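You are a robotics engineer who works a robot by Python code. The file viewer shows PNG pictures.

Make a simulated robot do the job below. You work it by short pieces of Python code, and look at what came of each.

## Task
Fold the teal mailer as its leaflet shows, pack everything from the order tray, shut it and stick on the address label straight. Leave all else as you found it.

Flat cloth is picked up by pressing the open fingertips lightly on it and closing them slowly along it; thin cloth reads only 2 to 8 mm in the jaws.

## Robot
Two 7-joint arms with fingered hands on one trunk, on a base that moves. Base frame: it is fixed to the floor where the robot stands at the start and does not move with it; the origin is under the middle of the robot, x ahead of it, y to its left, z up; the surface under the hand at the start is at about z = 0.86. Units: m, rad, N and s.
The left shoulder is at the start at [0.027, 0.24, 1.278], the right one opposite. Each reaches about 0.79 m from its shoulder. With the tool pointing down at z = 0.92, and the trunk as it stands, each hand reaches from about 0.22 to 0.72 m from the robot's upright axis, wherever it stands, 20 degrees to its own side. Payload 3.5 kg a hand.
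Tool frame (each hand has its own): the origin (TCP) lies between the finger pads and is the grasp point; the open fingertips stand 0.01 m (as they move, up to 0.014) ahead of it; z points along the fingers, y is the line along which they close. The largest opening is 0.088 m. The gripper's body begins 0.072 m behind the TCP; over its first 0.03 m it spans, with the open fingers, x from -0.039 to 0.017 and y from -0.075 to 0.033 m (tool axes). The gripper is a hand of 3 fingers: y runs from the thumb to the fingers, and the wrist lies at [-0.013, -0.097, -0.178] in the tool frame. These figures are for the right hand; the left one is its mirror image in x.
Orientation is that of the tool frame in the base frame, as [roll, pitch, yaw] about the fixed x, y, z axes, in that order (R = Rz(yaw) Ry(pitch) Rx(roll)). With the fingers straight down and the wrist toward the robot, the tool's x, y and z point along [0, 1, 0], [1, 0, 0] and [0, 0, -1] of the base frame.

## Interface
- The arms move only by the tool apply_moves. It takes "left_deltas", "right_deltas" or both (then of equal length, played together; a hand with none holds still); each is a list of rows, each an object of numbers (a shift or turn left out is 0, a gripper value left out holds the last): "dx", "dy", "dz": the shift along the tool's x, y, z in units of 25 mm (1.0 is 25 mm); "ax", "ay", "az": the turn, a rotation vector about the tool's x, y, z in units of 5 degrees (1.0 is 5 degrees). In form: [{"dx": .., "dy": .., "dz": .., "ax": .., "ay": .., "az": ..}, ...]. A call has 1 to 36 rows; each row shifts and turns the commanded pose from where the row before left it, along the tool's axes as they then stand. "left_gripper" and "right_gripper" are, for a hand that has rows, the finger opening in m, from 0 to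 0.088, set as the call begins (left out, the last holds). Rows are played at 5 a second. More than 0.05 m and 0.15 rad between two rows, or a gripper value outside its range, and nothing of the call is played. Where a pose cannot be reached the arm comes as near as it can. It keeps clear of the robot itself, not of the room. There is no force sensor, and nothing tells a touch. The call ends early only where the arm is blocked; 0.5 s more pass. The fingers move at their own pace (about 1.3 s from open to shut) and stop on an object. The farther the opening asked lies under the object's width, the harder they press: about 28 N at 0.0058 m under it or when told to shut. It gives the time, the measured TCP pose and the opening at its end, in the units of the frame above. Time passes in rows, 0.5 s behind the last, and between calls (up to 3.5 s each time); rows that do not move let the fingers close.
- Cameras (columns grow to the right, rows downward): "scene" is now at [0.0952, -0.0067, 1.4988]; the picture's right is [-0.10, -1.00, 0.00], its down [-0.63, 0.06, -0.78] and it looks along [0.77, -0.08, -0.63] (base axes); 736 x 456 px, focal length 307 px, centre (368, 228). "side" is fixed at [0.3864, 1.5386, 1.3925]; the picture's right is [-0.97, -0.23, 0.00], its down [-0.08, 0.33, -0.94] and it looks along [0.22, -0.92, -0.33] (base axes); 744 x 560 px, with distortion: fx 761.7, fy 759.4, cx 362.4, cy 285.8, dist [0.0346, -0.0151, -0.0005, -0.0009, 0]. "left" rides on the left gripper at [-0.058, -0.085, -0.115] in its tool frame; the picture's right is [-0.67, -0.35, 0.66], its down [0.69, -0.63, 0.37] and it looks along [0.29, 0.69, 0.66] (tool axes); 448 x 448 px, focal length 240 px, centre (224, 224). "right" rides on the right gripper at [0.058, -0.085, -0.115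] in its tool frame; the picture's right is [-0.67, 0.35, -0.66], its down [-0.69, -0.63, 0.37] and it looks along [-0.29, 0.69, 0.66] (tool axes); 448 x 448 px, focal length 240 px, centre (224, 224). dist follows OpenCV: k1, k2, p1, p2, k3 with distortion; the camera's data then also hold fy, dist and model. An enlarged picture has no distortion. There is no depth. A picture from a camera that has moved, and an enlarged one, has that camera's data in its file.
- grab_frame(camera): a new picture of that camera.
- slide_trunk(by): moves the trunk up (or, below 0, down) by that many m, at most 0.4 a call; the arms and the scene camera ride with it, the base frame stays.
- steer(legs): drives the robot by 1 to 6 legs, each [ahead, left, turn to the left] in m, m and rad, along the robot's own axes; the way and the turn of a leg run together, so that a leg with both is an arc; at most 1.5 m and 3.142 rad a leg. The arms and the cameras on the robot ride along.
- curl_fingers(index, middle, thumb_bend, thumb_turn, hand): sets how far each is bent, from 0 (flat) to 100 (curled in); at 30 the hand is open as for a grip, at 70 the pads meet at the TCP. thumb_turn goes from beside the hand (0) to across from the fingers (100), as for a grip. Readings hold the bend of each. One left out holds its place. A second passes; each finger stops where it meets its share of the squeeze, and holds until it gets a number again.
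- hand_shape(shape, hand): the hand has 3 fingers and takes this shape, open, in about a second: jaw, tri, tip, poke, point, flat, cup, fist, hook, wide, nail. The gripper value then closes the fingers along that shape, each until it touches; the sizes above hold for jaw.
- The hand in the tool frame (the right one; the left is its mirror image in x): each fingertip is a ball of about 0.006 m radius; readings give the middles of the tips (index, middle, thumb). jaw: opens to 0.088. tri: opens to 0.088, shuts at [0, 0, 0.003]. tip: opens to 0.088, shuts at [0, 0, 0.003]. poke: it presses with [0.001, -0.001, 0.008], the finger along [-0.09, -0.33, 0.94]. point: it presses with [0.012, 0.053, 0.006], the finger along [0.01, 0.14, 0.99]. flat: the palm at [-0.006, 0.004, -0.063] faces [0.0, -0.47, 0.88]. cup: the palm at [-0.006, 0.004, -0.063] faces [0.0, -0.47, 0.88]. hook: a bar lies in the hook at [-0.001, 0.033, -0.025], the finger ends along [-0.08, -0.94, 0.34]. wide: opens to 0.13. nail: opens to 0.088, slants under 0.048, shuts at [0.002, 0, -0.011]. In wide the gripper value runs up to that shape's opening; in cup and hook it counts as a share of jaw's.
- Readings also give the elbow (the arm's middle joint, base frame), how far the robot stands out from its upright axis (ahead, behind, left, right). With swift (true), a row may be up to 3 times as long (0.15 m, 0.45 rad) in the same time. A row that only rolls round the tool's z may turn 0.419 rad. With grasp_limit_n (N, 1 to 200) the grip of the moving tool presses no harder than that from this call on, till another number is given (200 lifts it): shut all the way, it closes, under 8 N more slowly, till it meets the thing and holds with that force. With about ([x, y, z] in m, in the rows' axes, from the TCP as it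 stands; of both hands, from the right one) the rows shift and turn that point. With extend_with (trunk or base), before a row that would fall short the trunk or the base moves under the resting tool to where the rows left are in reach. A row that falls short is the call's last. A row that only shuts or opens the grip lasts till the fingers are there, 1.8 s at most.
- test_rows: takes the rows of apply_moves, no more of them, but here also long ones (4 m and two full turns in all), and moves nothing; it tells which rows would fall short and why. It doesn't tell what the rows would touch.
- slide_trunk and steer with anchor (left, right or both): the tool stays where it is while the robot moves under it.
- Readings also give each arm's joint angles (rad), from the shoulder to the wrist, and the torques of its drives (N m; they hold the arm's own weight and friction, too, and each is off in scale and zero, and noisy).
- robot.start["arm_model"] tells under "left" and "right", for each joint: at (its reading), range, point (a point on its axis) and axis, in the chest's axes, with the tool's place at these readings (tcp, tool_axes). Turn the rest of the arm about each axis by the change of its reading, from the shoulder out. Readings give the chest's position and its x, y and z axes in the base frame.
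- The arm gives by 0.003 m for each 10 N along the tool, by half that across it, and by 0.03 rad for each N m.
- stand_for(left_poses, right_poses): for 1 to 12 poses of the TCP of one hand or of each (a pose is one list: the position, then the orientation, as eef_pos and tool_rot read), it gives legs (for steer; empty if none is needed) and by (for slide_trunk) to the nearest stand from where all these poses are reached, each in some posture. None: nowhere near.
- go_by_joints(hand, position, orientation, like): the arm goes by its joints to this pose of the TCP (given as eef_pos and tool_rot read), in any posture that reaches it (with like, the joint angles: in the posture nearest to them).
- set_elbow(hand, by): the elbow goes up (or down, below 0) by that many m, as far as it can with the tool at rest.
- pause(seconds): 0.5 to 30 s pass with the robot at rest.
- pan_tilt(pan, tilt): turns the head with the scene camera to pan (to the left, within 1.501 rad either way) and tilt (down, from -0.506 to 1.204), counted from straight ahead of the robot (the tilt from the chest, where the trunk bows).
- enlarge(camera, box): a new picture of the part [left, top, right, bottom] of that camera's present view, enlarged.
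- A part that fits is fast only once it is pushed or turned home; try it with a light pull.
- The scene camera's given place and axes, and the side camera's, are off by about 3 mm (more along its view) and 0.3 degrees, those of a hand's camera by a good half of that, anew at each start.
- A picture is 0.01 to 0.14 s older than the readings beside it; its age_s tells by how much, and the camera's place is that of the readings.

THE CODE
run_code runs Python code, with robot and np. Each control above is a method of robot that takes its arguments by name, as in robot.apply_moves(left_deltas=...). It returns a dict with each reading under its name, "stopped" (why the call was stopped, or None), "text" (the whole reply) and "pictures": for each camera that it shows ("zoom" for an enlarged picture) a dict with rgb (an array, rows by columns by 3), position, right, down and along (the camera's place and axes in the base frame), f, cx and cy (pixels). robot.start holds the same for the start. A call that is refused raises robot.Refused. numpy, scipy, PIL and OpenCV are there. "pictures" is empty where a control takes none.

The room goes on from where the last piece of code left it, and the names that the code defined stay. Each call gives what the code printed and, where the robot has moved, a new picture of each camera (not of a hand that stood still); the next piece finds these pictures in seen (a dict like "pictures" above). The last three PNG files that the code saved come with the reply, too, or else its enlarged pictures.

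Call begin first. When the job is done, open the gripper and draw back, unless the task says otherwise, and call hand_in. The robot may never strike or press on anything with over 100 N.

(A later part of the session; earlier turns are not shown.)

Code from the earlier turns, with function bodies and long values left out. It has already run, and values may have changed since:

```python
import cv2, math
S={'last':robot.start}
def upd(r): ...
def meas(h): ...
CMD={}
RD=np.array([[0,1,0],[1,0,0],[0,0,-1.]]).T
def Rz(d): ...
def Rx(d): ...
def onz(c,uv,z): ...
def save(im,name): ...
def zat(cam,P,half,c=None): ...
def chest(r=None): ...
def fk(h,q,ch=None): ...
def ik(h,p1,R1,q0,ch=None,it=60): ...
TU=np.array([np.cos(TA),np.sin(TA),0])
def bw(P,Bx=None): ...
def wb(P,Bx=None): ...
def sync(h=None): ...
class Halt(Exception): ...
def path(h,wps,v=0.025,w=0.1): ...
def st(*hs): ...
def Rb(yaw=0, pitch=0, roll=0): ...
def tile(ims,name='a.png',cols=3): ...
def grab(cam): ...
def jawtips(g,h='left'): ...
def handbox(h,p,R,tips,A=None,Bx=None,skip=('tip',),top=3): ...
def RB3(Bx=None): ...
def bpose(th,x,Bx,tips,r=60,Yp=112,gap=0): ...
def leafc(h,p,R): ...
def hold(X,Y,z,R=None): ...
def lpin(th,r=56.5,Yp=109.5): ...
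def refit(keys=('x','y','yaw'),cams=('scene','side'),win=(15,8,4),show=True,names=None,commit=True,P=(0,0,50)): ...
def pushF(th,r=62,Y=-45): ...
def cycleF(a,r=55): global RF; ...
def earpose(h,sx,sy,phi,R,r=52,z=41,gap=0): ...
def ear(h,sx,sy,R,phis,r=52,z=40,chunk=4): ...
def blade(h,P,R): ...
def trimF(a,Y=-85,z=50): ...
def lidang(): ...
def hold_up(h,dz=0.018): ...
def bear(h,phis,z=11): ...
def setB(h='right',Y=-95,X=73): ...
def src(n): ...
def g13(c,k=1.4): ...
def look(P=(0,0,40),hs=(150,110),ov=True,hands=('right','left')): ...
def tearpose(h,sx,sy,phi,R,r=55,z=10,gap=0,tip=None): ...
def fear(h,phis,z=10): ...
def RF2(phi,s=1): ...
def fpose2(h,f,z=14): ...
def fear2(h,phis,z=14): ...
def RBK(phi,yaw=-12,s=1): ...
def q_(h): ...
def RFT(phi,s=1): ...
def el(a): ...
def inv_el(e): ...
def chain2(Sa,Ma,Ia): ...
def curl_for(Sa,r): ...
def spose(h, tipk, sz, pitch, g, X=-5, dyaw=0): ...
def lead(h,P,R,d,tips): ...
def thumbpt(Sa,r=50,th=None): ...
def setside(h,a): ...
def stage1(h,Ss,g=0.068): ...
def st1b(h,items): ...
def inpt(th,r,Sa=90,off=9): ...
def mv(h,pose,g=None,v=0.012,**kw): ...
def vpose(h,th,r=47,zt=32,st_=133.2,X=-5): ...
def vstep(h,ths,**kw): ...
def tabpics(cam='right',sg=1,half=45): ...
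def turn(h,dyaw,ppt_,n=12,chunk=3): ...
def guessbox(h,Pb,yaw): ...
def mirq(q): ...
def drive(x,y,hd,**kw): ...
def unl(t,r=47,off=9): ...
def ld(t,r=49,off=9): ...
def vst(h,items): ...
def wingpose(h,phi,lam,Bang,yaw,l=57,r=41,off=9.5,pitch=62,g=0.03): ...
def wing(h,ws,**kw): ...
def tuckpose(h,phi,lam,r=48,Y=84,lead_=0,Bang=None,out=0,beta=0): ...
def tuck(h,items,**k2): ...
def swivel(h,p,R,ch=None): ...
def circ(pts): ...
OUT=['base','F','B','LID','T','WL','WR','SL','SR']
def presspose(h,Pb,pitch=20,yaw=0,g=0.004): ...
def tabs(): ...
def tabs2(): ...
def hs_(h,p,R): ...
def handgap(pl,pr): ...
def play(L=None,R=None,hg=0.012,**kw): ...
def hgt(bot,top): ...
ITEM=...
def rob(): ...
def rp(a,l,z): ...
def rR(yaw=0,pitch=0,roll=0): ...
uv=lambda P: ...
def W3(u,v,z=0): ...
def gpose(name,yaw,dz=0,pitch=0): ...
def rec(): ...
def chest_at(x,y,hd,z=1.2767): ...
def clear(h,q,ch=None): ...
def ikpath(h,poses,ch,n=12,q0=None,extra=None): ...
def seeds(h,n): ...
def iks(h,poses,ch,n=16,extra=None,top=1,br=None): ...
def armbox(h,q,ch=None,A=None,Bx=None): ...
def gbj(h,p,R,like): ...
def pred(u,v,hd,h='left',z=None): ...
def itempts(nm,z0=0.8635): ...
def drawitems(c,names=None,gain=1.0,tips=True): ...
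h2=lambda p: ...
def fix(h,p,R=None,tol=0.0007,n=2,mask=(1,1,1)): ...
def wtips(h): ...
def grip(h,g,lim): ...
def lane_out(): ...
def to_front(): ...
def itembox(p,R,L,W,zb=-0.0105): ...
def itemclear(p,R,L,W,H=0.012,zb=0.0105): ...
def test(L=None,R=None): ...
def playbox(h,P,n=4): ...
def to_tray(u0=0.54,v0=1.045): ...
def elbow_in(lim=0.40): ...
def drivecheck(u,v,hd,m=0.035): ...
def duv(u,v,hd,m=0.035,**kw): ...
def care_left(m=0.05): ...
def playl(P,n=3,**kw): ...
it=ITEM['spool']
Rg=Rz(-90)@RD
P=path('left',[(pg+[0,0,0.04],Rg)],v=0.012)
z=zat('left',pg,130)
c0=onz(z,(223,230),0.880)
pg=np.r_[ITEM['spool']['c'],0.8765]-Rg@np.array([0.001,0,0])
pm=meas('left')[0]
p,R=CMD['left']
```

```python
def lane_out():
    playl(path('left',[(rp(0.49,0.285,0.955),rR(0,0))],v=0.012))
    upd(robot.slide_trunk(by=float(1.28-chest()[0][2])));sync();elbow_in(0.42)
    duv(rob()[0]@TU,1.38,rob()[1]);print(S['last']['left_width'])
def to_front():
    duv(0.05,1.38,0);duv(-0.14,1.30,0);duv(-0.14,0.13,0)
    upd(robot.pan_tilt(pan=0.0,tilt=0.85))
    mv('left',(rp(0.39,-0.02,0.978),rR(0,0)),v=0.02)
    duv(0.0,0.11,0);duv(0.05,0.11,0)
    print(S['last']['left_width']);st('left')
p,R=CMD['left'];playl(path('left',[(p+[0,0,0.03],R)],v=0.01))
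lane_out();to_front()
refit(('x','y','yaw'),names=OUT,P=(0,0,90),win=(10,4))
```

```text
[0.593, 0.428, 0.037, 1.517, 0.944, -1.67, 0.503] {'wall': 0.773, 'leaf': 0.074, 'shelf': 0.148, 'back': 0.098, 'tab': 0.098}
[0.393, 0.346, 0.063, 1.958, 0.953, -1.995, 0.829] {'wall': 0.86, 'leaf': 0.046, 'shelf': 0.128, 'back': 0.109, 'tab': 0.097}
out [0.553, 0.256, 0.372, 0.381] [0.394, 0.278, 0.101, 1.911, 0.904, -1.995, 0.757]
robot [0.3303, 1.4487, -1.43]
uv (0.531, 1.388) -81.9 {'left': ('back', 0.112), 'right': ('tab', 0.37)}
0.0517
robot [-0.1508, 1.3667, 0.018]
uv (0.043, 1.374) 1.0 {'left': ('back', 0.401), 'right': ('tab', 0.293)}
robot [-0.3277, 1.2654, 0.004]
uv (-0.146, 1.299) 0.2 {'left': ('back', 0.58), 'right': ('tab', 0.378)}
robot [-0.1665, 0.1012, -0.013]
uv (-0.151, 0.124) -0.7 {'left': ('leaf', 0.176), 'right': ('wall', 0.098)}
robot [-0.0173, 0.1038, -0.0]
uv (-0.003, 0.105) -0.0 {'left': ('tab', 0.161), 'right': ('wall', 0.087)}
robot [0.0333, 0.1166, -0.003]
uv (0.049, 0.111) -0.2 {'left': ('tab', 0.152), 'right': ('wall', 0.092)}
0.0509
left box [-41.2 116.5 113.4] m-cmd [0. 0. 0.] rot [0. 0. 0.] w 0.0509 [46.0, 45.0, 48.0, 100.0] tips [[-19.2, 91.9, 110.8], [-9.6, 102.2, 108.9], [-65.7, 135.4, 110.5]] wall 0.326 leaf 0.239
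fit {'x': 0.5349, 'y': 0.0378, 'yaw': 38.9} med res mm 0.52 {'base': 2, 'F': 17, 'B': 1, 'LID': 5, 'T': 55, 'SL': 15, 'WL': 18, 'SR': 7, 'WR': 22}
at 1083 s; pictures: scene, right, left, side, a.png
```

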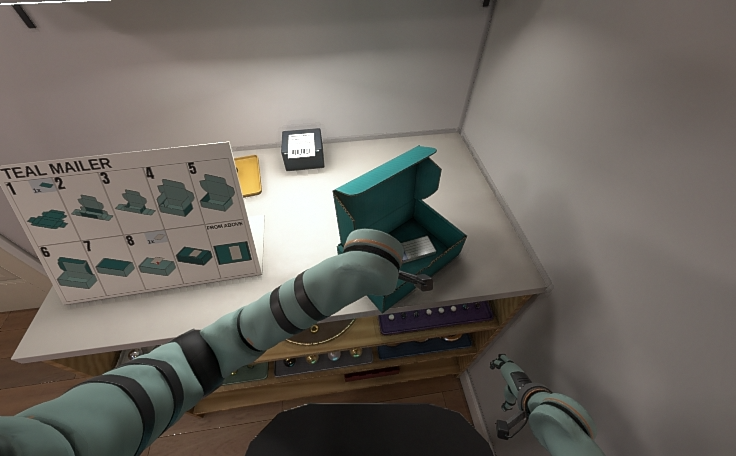

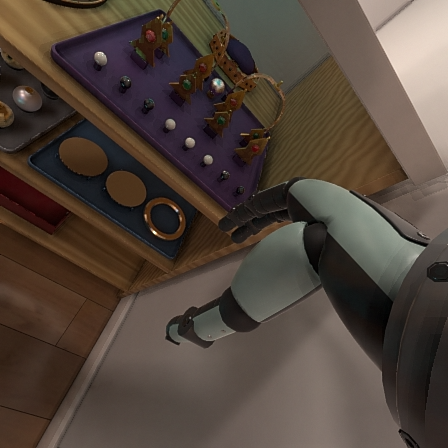

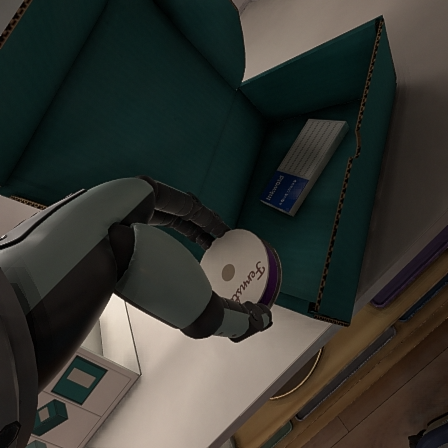

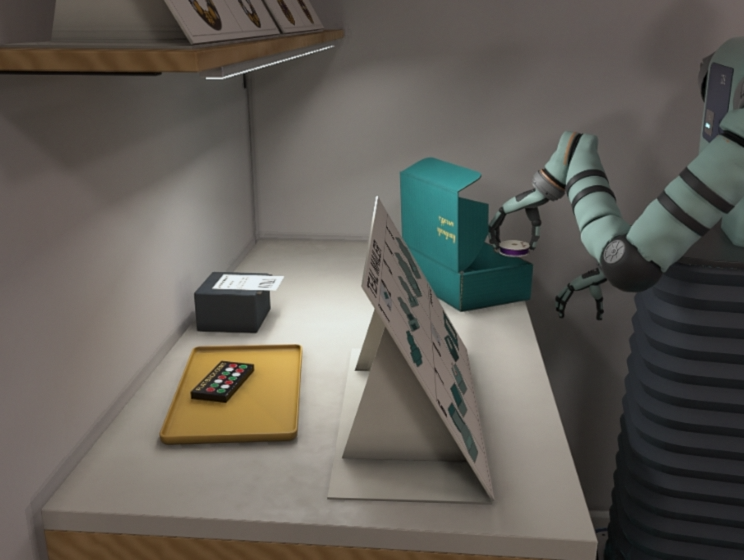

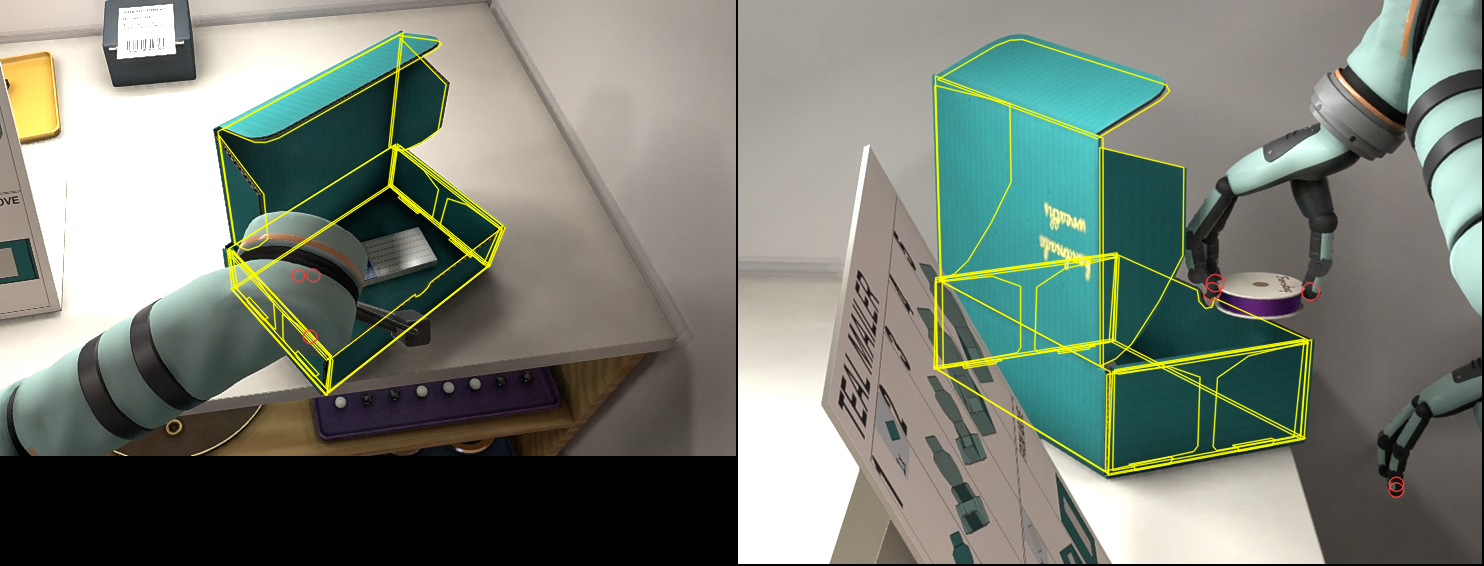

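```python
Wp=[(bw((-30,72,105)),Rb(-33)),(bw((-8,69,70)),Rb(-25)),(bw((-5,69,28)),Rb(-22)),(bw((-5,69,15)),Rb(-22))]
P=path('left',Wp,v=0.012)
print([itemclear(*w,0.058,0.058,0.016,0.015)[1] for w in P],min(handbox('left',*w,jawtips(0.072,'left'),top=1)[0][1] for w in P))
playbox('left',P);st('left')
p,R=CMD['left'];mv('left',(p+[0,0,(14.0-wb(meas('left')[0])[2])/1000],R),v=0.004);st('left')
a=g13(grab('left'))
grip('left',0.074,10);st('left')
P=path('left',[(bw((-5,69,45)),Rb(-22)),(bw((-12,66,95)),Rb(-30)),(bw((-35,60,108)),Rb(-35))],v=0.012);playbox('left',P)
tile([a,g13(grab('left'))],cols=2)
```

```text
[24, 21, 19, 18, 10, 5, 6, 8, 8, 8, 8, 8, 8, 8] 16
[0.705, 0.059, -0.981, 1.408, 0.585, -1.946, 2.049] 0.036
left box [-8.1 70.4 15.6] m-cmd [-3.3 -0.9  0.6] rot [ 0.2 -0.   0.2] w 0.0509 [46.0, 45.0, 48.0, 100.0] tips [[20.3, 53.6, 13.0], [26.4, 66.4, 11.3], [-37.1, 81.0, 12.5]] wall 0.276 leaf 0.237
left box [-8.1 70.2 13.8] m-cmd [-3.2 -1.   0.4] rot [0.2 0.  0.1] w 0.0509 [46.0, 45.0, 48.0, 100.0] tips [[20.3, 53.4, 11.2], [26.4, 66.2, 9.4], [-37.1, 80.9, 10.8]] wall 0.275 leaf 0.237
left box [-8.1 70.4 14. ] m-cmd [-3.3 -0.9  0.6] rot [0.2 0.  0.1] w 0.0746 [36.0, 37.0, 36.0, 98.0] tips [[29.2, 50.1, 11.1], [35.5, 62.5, 9.7], [-49.1, 86.4, 10.9]] wall 0.275 leaf 0.237
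[0.735, 0.035, -0.867, 1.667, 0.75, -2.18, 1.888] 0.07
at 1093 s; pictures: scene, left, side, a.png
```

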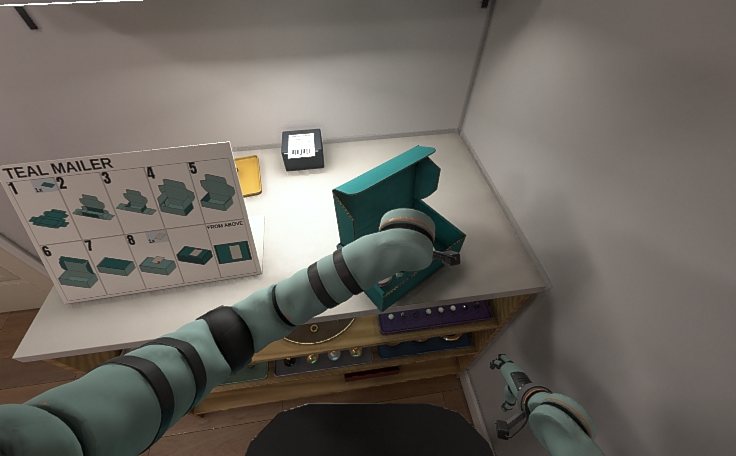

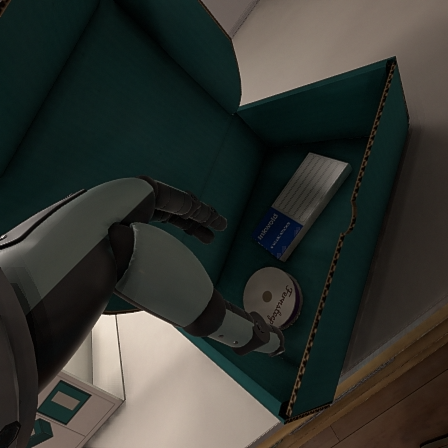

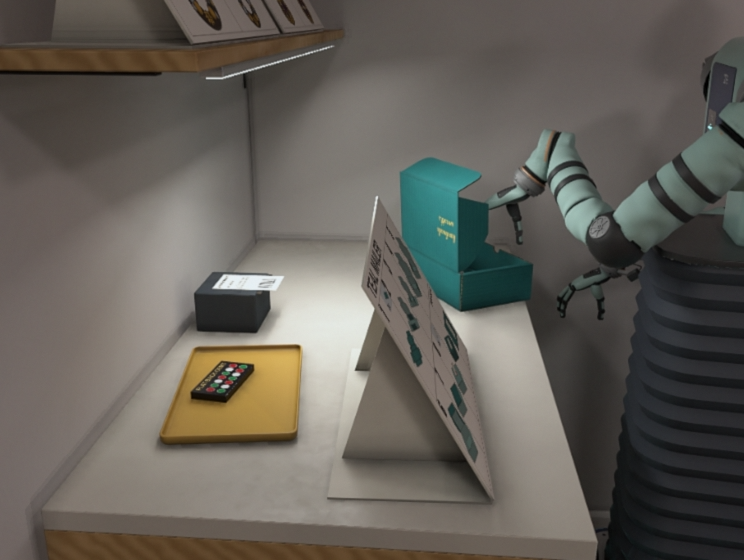

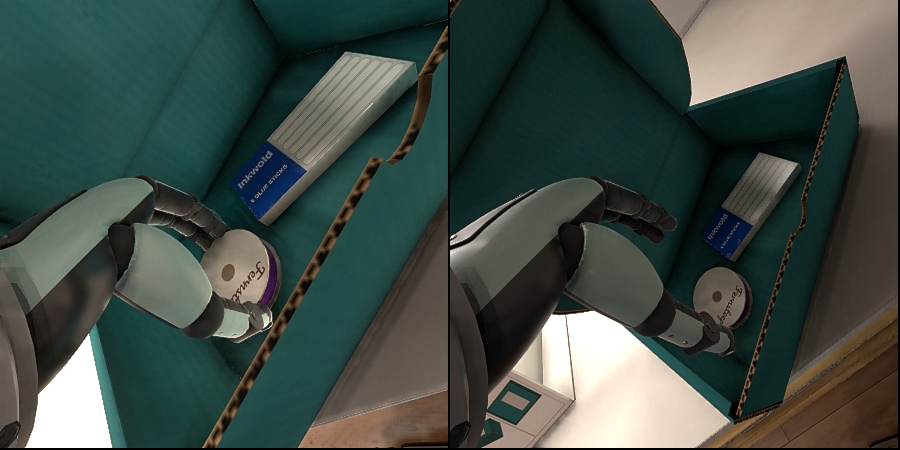

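```python
def to_tray(u0=0.535,v0=1.045):
    duv(-0.14,0.16,0)
    mv('left',(rp(0.48,0.28,1.02),rR(0,10)),g=0.075,v=0.025);elbow_in()
    duv(-0.14,1.32,0)
    duv(0.08,1.40,-81.9)
    duv(0.42,1.38,-81.9)
    duv(u0,1.37,rob()[1])
    assert abs(rob()[0]@TU-u0)<0.02
    duv(u0,v0,rob()[1])
    upd(robot.pan_tilt(pan=0.45,tilt=0.85))
to_tray(0.55,1.04)
def sim(h,P,ch=None,q=None):
    q=np.array(S['last'][h+'_joint angles']) if q is None else q;cs=[];qs=[];em=0
    for p,R in P:
        q,e=ik(h,p,R,q,ch);em=max(em,e);qs.append(q);cs.append(clear(h,q,ch))
    return round(em,4),{k:min(c[k] for c in cs) for k in cs[0]},np.round(q,2).tolist(),round(min(x[5] for x in qs),2)
it=ITEM['gem']
for yaw in (-1,-12):
  for roll in (0,-10):
    Rg=Rz(yaw)@Rx(roll)@RD;pg=np.r_[it['c'],0.875]
    P=path('left',[(np.r_[it['c']+[-0.01,0.02],0.95],Rz(-60)@RD),(pg+[0,0,0.04],Rg),(pg,Rg)],v=0.02)
    o,hd=rob()
    for z in (1.23,1.19): print(yaw,roll,z,sim('left',P,chest_at(o[0],o[1],hd,z)))
```

```text
robot [-0.1571, 0.1413, -0.003]
uv (-0.136, 0.162) -0.2 {'left': ('tab', 0.196), 'right': ('wall', 0.14)}
out [0.539, 0.262, 0.392, 0.381] [0.276, 0.323, 0.058, 2.065, 0.81, -1.791, 0.726]
robot [-0.3289, 1.2689, -0.001]
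uv (-0.147, 1.303) -0.1 {'left': ('back', 0.602), 'right': ('tab', 0.382)}
robot [-0.1199, 1.3944, -1.43]
uv (0.078, 1.397) -81.9 {'left': ('tab', 0.25), 'right': ('tab', 0.701)}
robot [0.2172, 1.4238, -1.432]
uv (0.416, 1.379) -82.0 {'left': ('leaf', 0.139), 'right': ('tab', 0.43)}
robot [0.3489, 1.4341, -1.431]
uv (0.547, 1.371) -82.0 {'left': ('back', 0.08), 'right': ('tab', 0.352)}
robot [0.3962, 1.1052, -1.428]
uv (0.548, 1.038) -81.8 {'left': ('leaf', 0.066), 'right': ('tab', 0.115)}
-1 0 1.23 (np.float64(0.0), {'wall': 0.736, 'leaf': 0.065, 'shelf': 0.096, 'back': 0.074, 'tab': 0.053}, [0.85, 0.16, 0.21, 0.93, 0.04, -1.92, 1.96], np.float64(-2.04))
-1 0 1.19 (np.float64(0.0), {'wall': 0.736, 'leaf': 0.061, 'shelf': 0.096, 'back': 0.074, 'tab': 0.039}, [0.86, 0.17, 0.22, 1.13, 0.15, -2.12, 1.97], np.float64(-2.25))
-1 -10 1.23 (np.float64(0.0), {'wall': 0.757, 'leaf': 0.066, 'shelf': 0.096, 'back': 0.073, 'tab': 0.052}, [0.73, 0.13, 0.21, 1.14, 0.01, -1.81, 1.95], np.float64(-2.01))
-1 -10 1.19 (np.float64(0.0), {'wall': 0.757, 'leaf': 0.064, 'shelf': 0.096, 'back': 0.073, 'tab': 0.039}, [0.75, 0.15, 0.21, 1.31, 0.12, -2.0, 1.97], np.float64(-2.25))
-12 0 1.23 (np.float64(0.0), {'wall': 0.755, 'leaf': 0.071, 'shelf': 0.096, 'back': 0.076, 'tab': 0.053}, [0.77, 0.19, 0.15, 1.07, 0.11, -1.85, 1.76], np.float64(-2.01))
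-12 0 1.19 (np.float64(0.0), {'wall': 0.755, 'leaf': 0.071, 'shelf': 0.096, 'back': 0.076, 'tab': 0.039}, [0.79, 0.21, 0.15, 1.24, 0.22, -2.05, 1.79], np.float64(-2.25))
-12 -10 1.23 (np.float64(0.0), {'wall': 0.774, 'leaf': 0.071, 'shelf': 0.096, 'back': 0.074, 'tab': 0.052}, [0.66, 0.18, 0.16, 1.24, 0.1, -1.73, 1.75], np.float64(-2.01))
-12 -10 1.19 (np.float64(0.0), {'wall': 0.774, 'leaf': 0.071, 'shelf': 0.096, 'back': 0.074, 'tab': 0.039}, [0.69, 0.2, 0.16, 1.39, 0.22, -1.92, 1.78], np.float64(-2.25))
at 1123 s; pictures: scene, right, left, side
```

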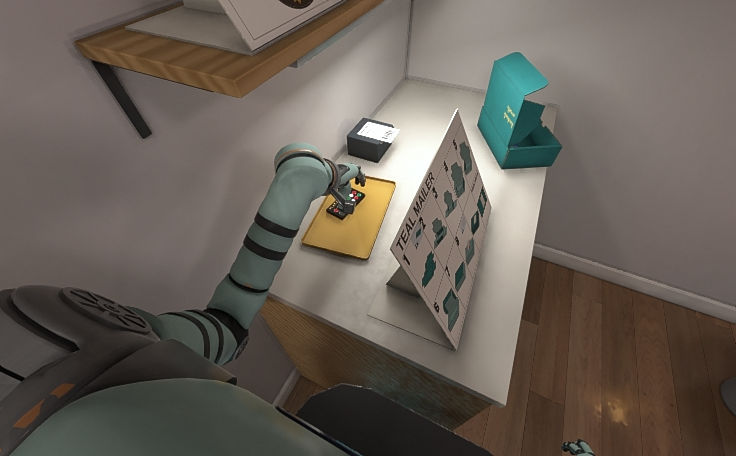

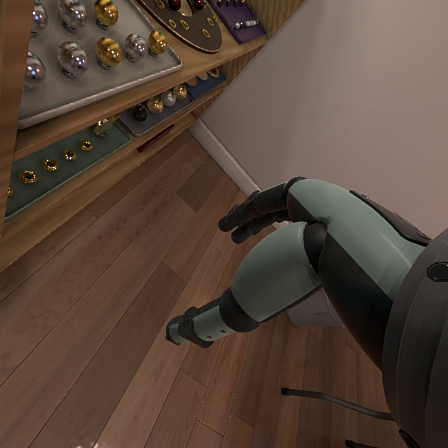

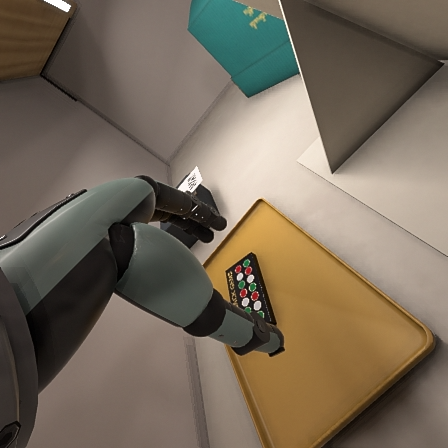

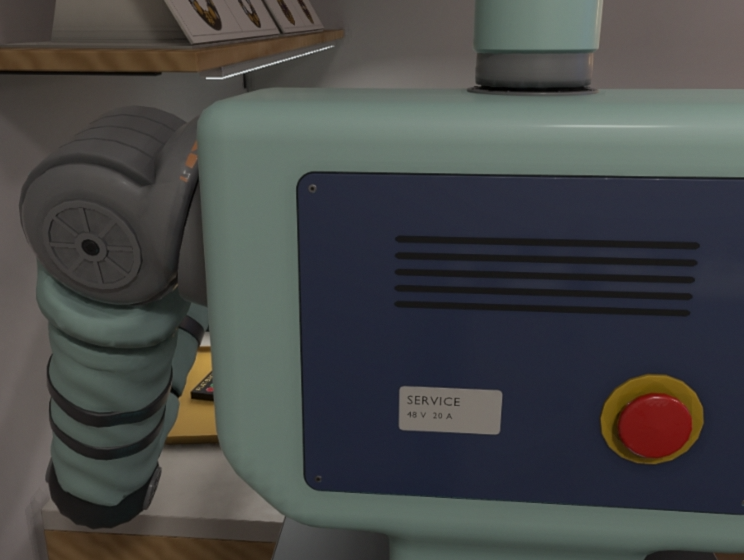

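```python
upd(robot.slide_trunk(by=-0.05));sync();care_left()
Rg=Rz(-2)@RD;pg=np.r_[it['c'],0.875]-Rg@np.array([0.001,0,0])
P=path('left',[(np.r_[it['c']+[-0.02,0.0],0.925],Rz(-80)@RD),(pg+[0,0,0.035],Rg)],v=0.015,w=0.08);test(L=P);print(sim('left',P))
playl(P,n=2,gl=0.075);fix('left',pg+[0,0,0.035],Rg)
z=zat('left',pg,150);save(cv2.resize(drawitems(z,['gem'],1.3),None,fx=2,fy=2,interpolation=cv2.INTER_CUBIC),'a.png')
```

```text
left every row is in reach
(np.float64(0.0), {'wall': 0.737, 'leaf': 0.066, 'shelf': 0.14, 'back': 0.071, 'tab': 0.087}, [0.86, 0.15, 0.25, 1.05, 0.07, -2.03, 1.92], np.float64(-2.03))
[0.845, 0.136, 0.253, 1.087, 0.068, -2.053, 1.909] {'wall': 0.74, 'leaf': 0.063, 'shelf': 0.148, 'back': 0.077, 'tab': 0.091}
at 1137 s; pictures: scene, right, left, side, a.png
```

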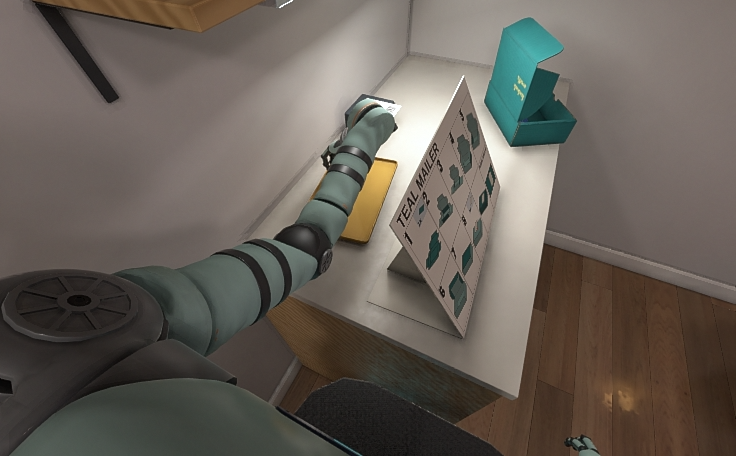

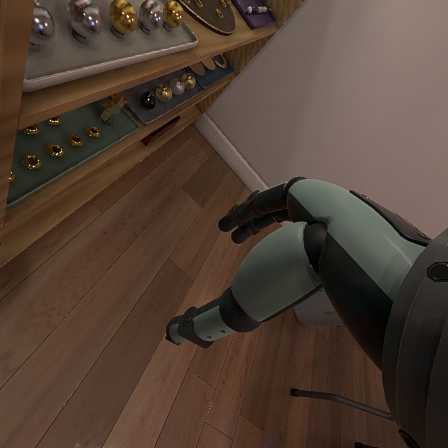

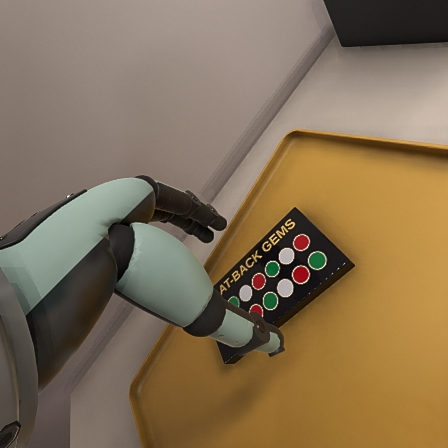

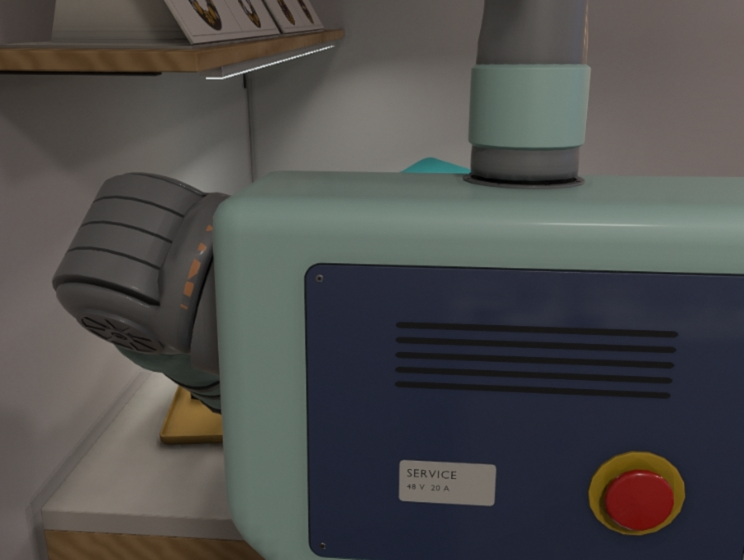

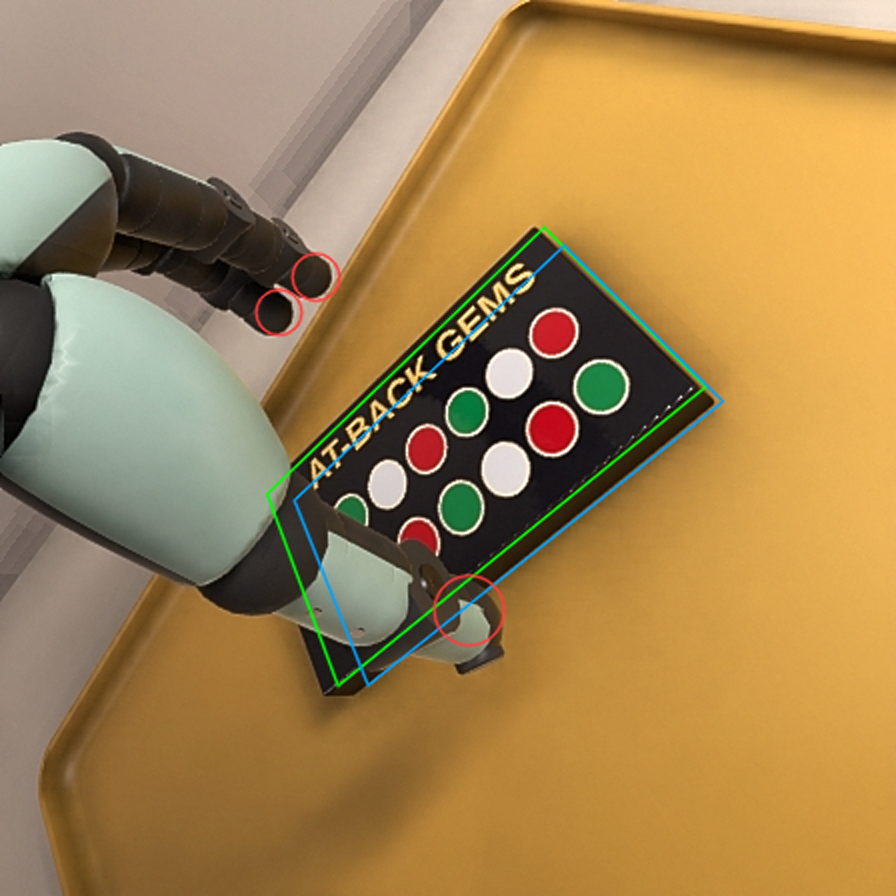

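```python
it['c']=it['c']+[0.0008,0.0015]
pg=np.r_[it['c'],0.8745]-Rg@np.array([0.001,0,0])
p,R=CMD['left'];pm=meas('left')[0];playl(path('left',[(p+(pg+[0,0,0.01]-pm),R)],v=0.008),gl=0.07);fix('left',pg+[0,0,0.01],Rg)
p,R=CMD['left'];playl(path('left',[(p-[0,0,0.010],R)],v=0.005));print(meas('left')[0]-pg,wtips('left').round(4))
e=meas('left')[0][2]-pg[2]
if e>0.0008: p,R=CMD['left'];play(L=[(p-[0,0,e],R)]);print(meas('left')[0]-pg,wtips('left').round(4))
grip('left',0.04,10);print(S['last']['left_width'],wtips('left').round(4))
p,R=CMD['left'];playl(path('left',[(p+[0,0,0.03],R)],v=0.008))
print(S['last']['left_width'],wtips('left').round(4))
tile([zat('scene',pg,45)['rgb'],zat('left',meas('left')[0],130)['rgb']],cols=2)
```

```text
[0.826, 0.145, 0.23, 1.028, 0.049, -1.976, 1.927] {'wall': 0.74, 'leaf': 0.065, 'shelf': 0.15, 'back': 0.075, 'tab': 0.066}
[0.826, 0.15, 0.215, 0.988, 0.035, -1.93, 1.937] {'wall': 0.739, 'leaf': 0.065, 'shelf': 0.15, 'back': 0.075, 'tab': 0.056}
[-0.0007 -0.0013 -0.0014] [[0.8741 0.5666 0.8697]
 [0.873  0.5816 0.8706]
 [0.7912 0.5748 0.8707]]
0.0505 [[0.8646 0.5672 0.8711]
 [0.866  0.5806 0.8695]
 [0.802  0.5741 0.8699]]
[0.848, 0.134, 0.258, 1.063, 0.042, -2.021, 1.913] {'wall': 0.738, 'leaf': 0.063, 'shelf': 0.148, 'back': 0.076, 'tab': 0.086}
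0.0502 [[0.8648 0.5651 0.9033]
 [0.8657 0.5788 0.903 ]
 [0.8022 0.572  0.9022]]
at 1143 s; pictures: scene, left, side, a.png
```

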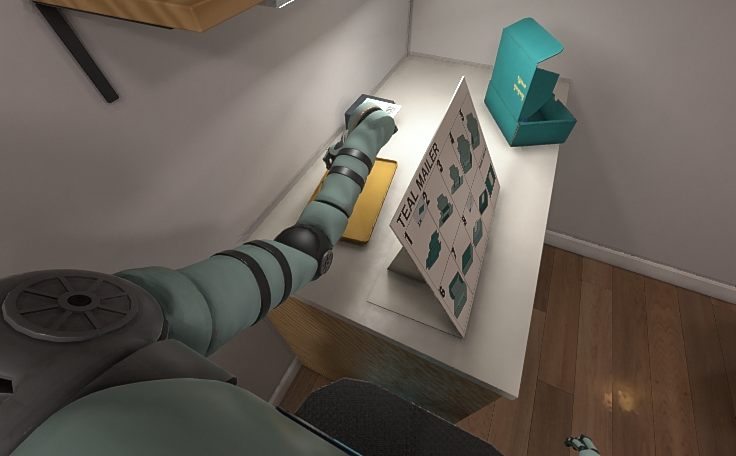

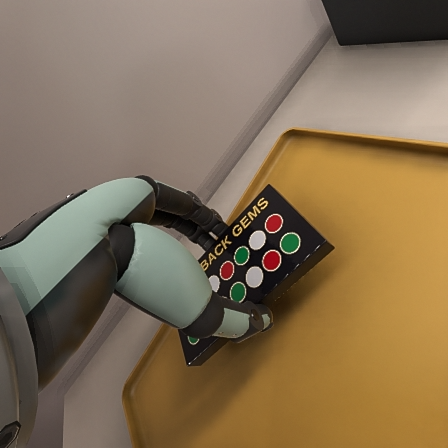

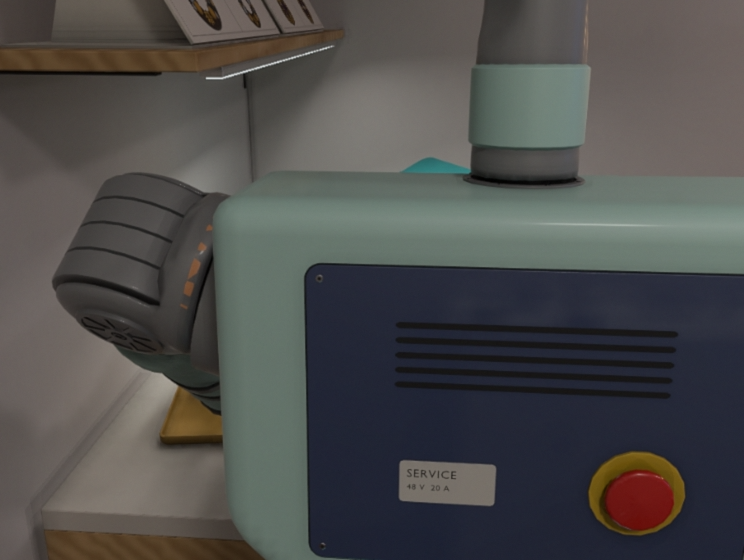

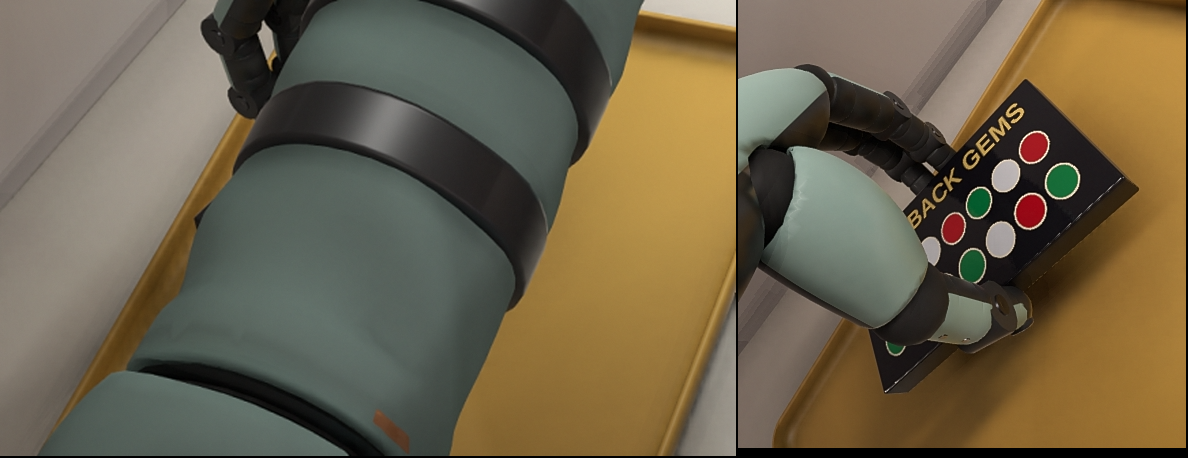

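```python
P=path('left',[(np.r_[it['c']+[-0.005,0.0],0.92],Rz(-10)@RD),(np.r_[it['c']+[-0.02,0.0],0.925],Rz(-80)@RD)],v=0.015,w=0.08);print(sim('left',P));playl(P,n=2)
S['lab_left']=zat('left',np.array([0.88,0.31,0.93]),80)
lane_out();to_front()
refit(('x','y','yaw'),names=OUT,P=(0,0,90),win=(10,4),show=False)
tile([zat('side',np.array([0.8,0.55,0.87]),100)['rgb'],g13(grab('left'))],cols=2)
```

```text
(np.float64(0.0), {'wall': 0.745, 'leaf': 0.066, 'shelf': 0.15, 'back': 0.074, 'tab': 0.085}, [0.58, 0.45, 0.07, 1.45, 0.85, -1.6, 0.56], np.float64(-2.02))
[0.581, 0.459, 0.058, 1.466, 0.864, -1.618, 0.578] {'wall': 0.756, 'leaf': 0.115, 'shelf': 0.161, 'back': 0.071, 'tab': 0.095}
[0.382, 0.377, 0.059, 1.977, 0.988, -2.012, 0.853] {'wall': 0.851, 'leaf': 0.069, 'shelf': 0.13, 'back': 0.084, 'tab': 0.088}
out [0.547, 0.261, 0.367, 0.381] [0.382, 0.262, 0.129, 1.93, 0.909, -2.014, 0.738]
robot [0.3522, 1.4454, -1.428]
uv (0.552, 1.381) -81.8 {'left': ('back', 0.098), 'right': ('tab', 0.36)}
0.0512
robot [-0.1358, 1.382, -0.004]
uv (0.06, 1.387) -0.2 {'left': ('back', 0.385), 'right': ('tab', 0.291)}
robot [-0.3252, 1.2649, -0.004]
uv (-0.144, 1.298) -0.2 {'left': ('back', 0.589), 'right': ('tab', 0.38)}
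robot [-0.1516, 0.1368, 0.011]
uv (-0.131, 0.157) 0.6 {'left': ('leaf', 0.165), 'right': ('wall', 0.135)}
robot [-0.0168, 0.1065, -0.002]
uv (-0.002, 0.108) -0.1 {'left': ('tab', 0.161), 'right': ('wall', 0.086)}
robot [0.0362, 0.1162, 0.001]
uv (0.052, 0.11) 0.1 {'left': ('tab', 0.156), 'right': ('wall', 0.087)}
0.051
left box [-46.6 114.6 112.8] m-cmd [0. 0. 0.] rot [0. 0. 0.] w 0.051 [46.0, 46.0, 48.0, 100.0] tips [[-24.4, 91.1, 108.6], [-15.7, 102.0, 110.1], [-70.1, 133.5, 109.7]] wall 0.319 leaf 0.247
fit {'x': 0.535, 'y': 0.0378, 'yaw': 38.9} med res mm 0.56 {'base': 2, 'F': 18, 'B': 1, 'LID': 5, 'T': 55, 'SL': 17, 'WL': 19, 'SR': 7, 'WR': 22}
at 1184 s; pictures: scene, right, left, side, a.png
```

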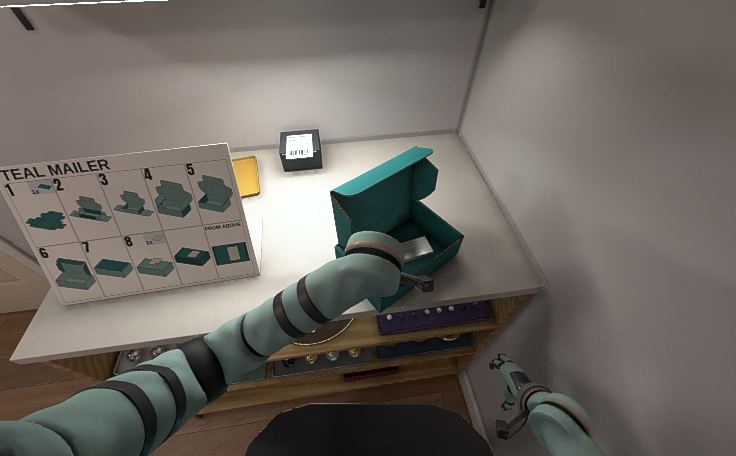

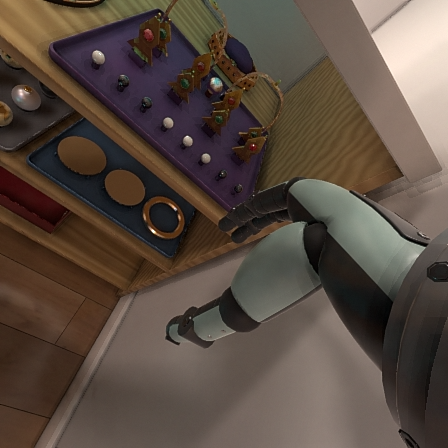

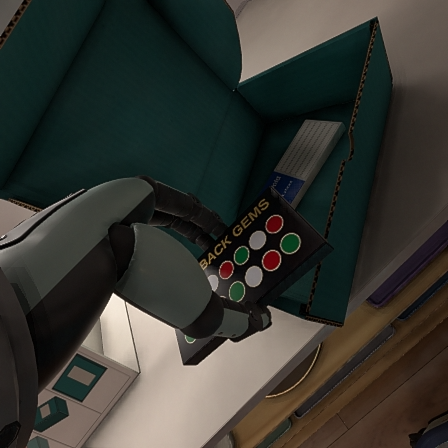

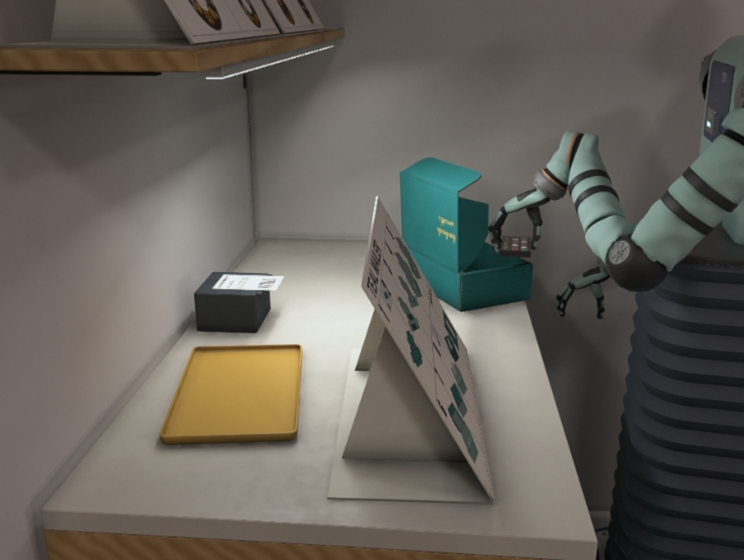

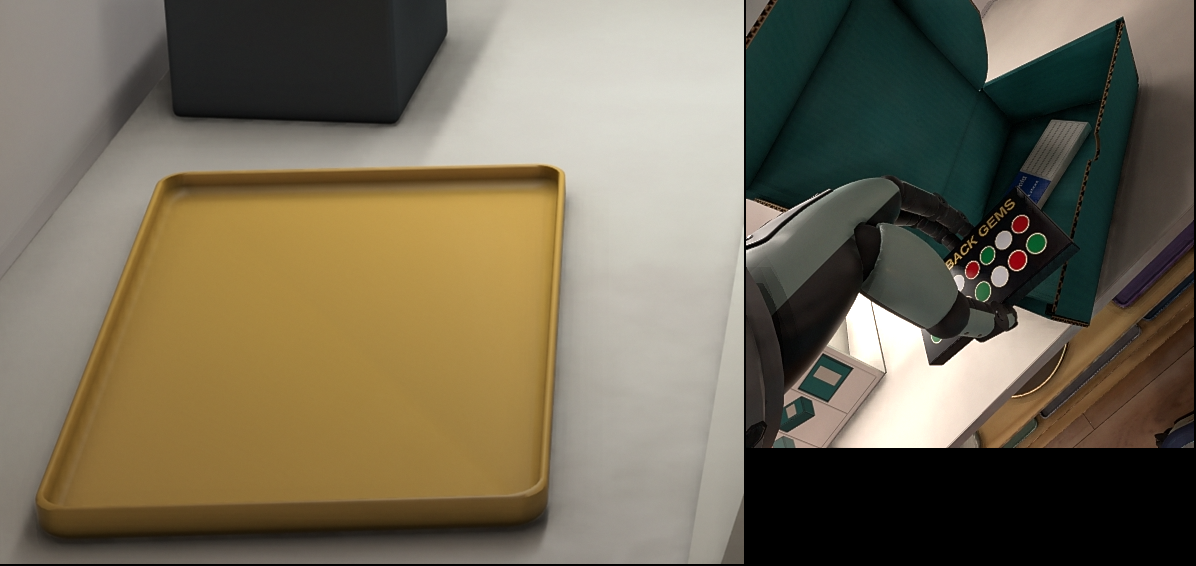

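```python
Wp=[(bw((-52,70,112)),Rb(-35)),(bw((-25,0,108)),Rb(-25)),(bw((0,-30,95)),Rb(-23)),(bw((0,-30,32)),Rb(-20))]
P=path('left',Wp,v=0.012);test(L=P)
print([itemclear(*w,0.11,0.056)[1] for w in P])
playbox('left',P);st('left')
a=g13(grab('left'))
p,R=CMD['left'];mv('left',(p+[0,0,(20.3-wb(meas('left')[0])[2])/1000],R),v=0.004);st('left')
grip('left',0.07,10);st('left')
P=path('left',[(bw((0,-30,50)),Rb(-20)),(bw((-5,-25,95)),Rb(-25)),(bw((-30,15,108)),Rb(-32))],v=0.012);playbox('left',P)
tile([a,g13(grab('left'))],cols=2)
```

```text
left every row is in reach
[29, 26, 27, 29, 28, 28, 27, 27, 26, 26, 26, 25, 26, 29, 27, 24, 24, 24, 24, 24, 24]
[1.211, -0.124, -1.33, 0.768, 0.948, -1.55, 2.105] 0.052
left box [ -2.1 -27.8  32.7] m-cmd [-3.   0.4  0.7] rot [ 0.2 -0.1 -0.1] w 0.0498 [46.0, 46.0, 50.0, 99.0] tips [[26.4, -42.9, 28.7], [30.9, -30.4, 28.2], [-31.4, -18.2, 31.0]] wall 0.192 leaf 0.276
left box [ -2.7 -28.3  21.6] m-cmd [-3.1 -0.4  2. ] rot [ 0.2 -0.2  0.1] w 0.0499 [46.0, 47.0, 49.0, 99.0] tips [[25.9, -43.3, 17.6], [29.4, -30.3, 18.8], [-32.0, -18.9, 19.9]] wall 0.191 leaf 0.285
left box [ -2.2 -28.2  19.9] m-cmd [-2.8  0.   0.3] rot [0.3 0.1 0.1] w 0.0688 [39.0, 38.0, 39.0, 98.0] tips [[34.8, -46.8, 16.3], [39.6, -33.3, 16.3], [-41.6, -14.2, 17.9]] wall 0.19 leaf 0.285
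[1.379, 0.201, -1.477, 1.447, 1.241, -1.747, 2.311] 0.066
at 1197 s; pictures: scene, left, side, a.png
```

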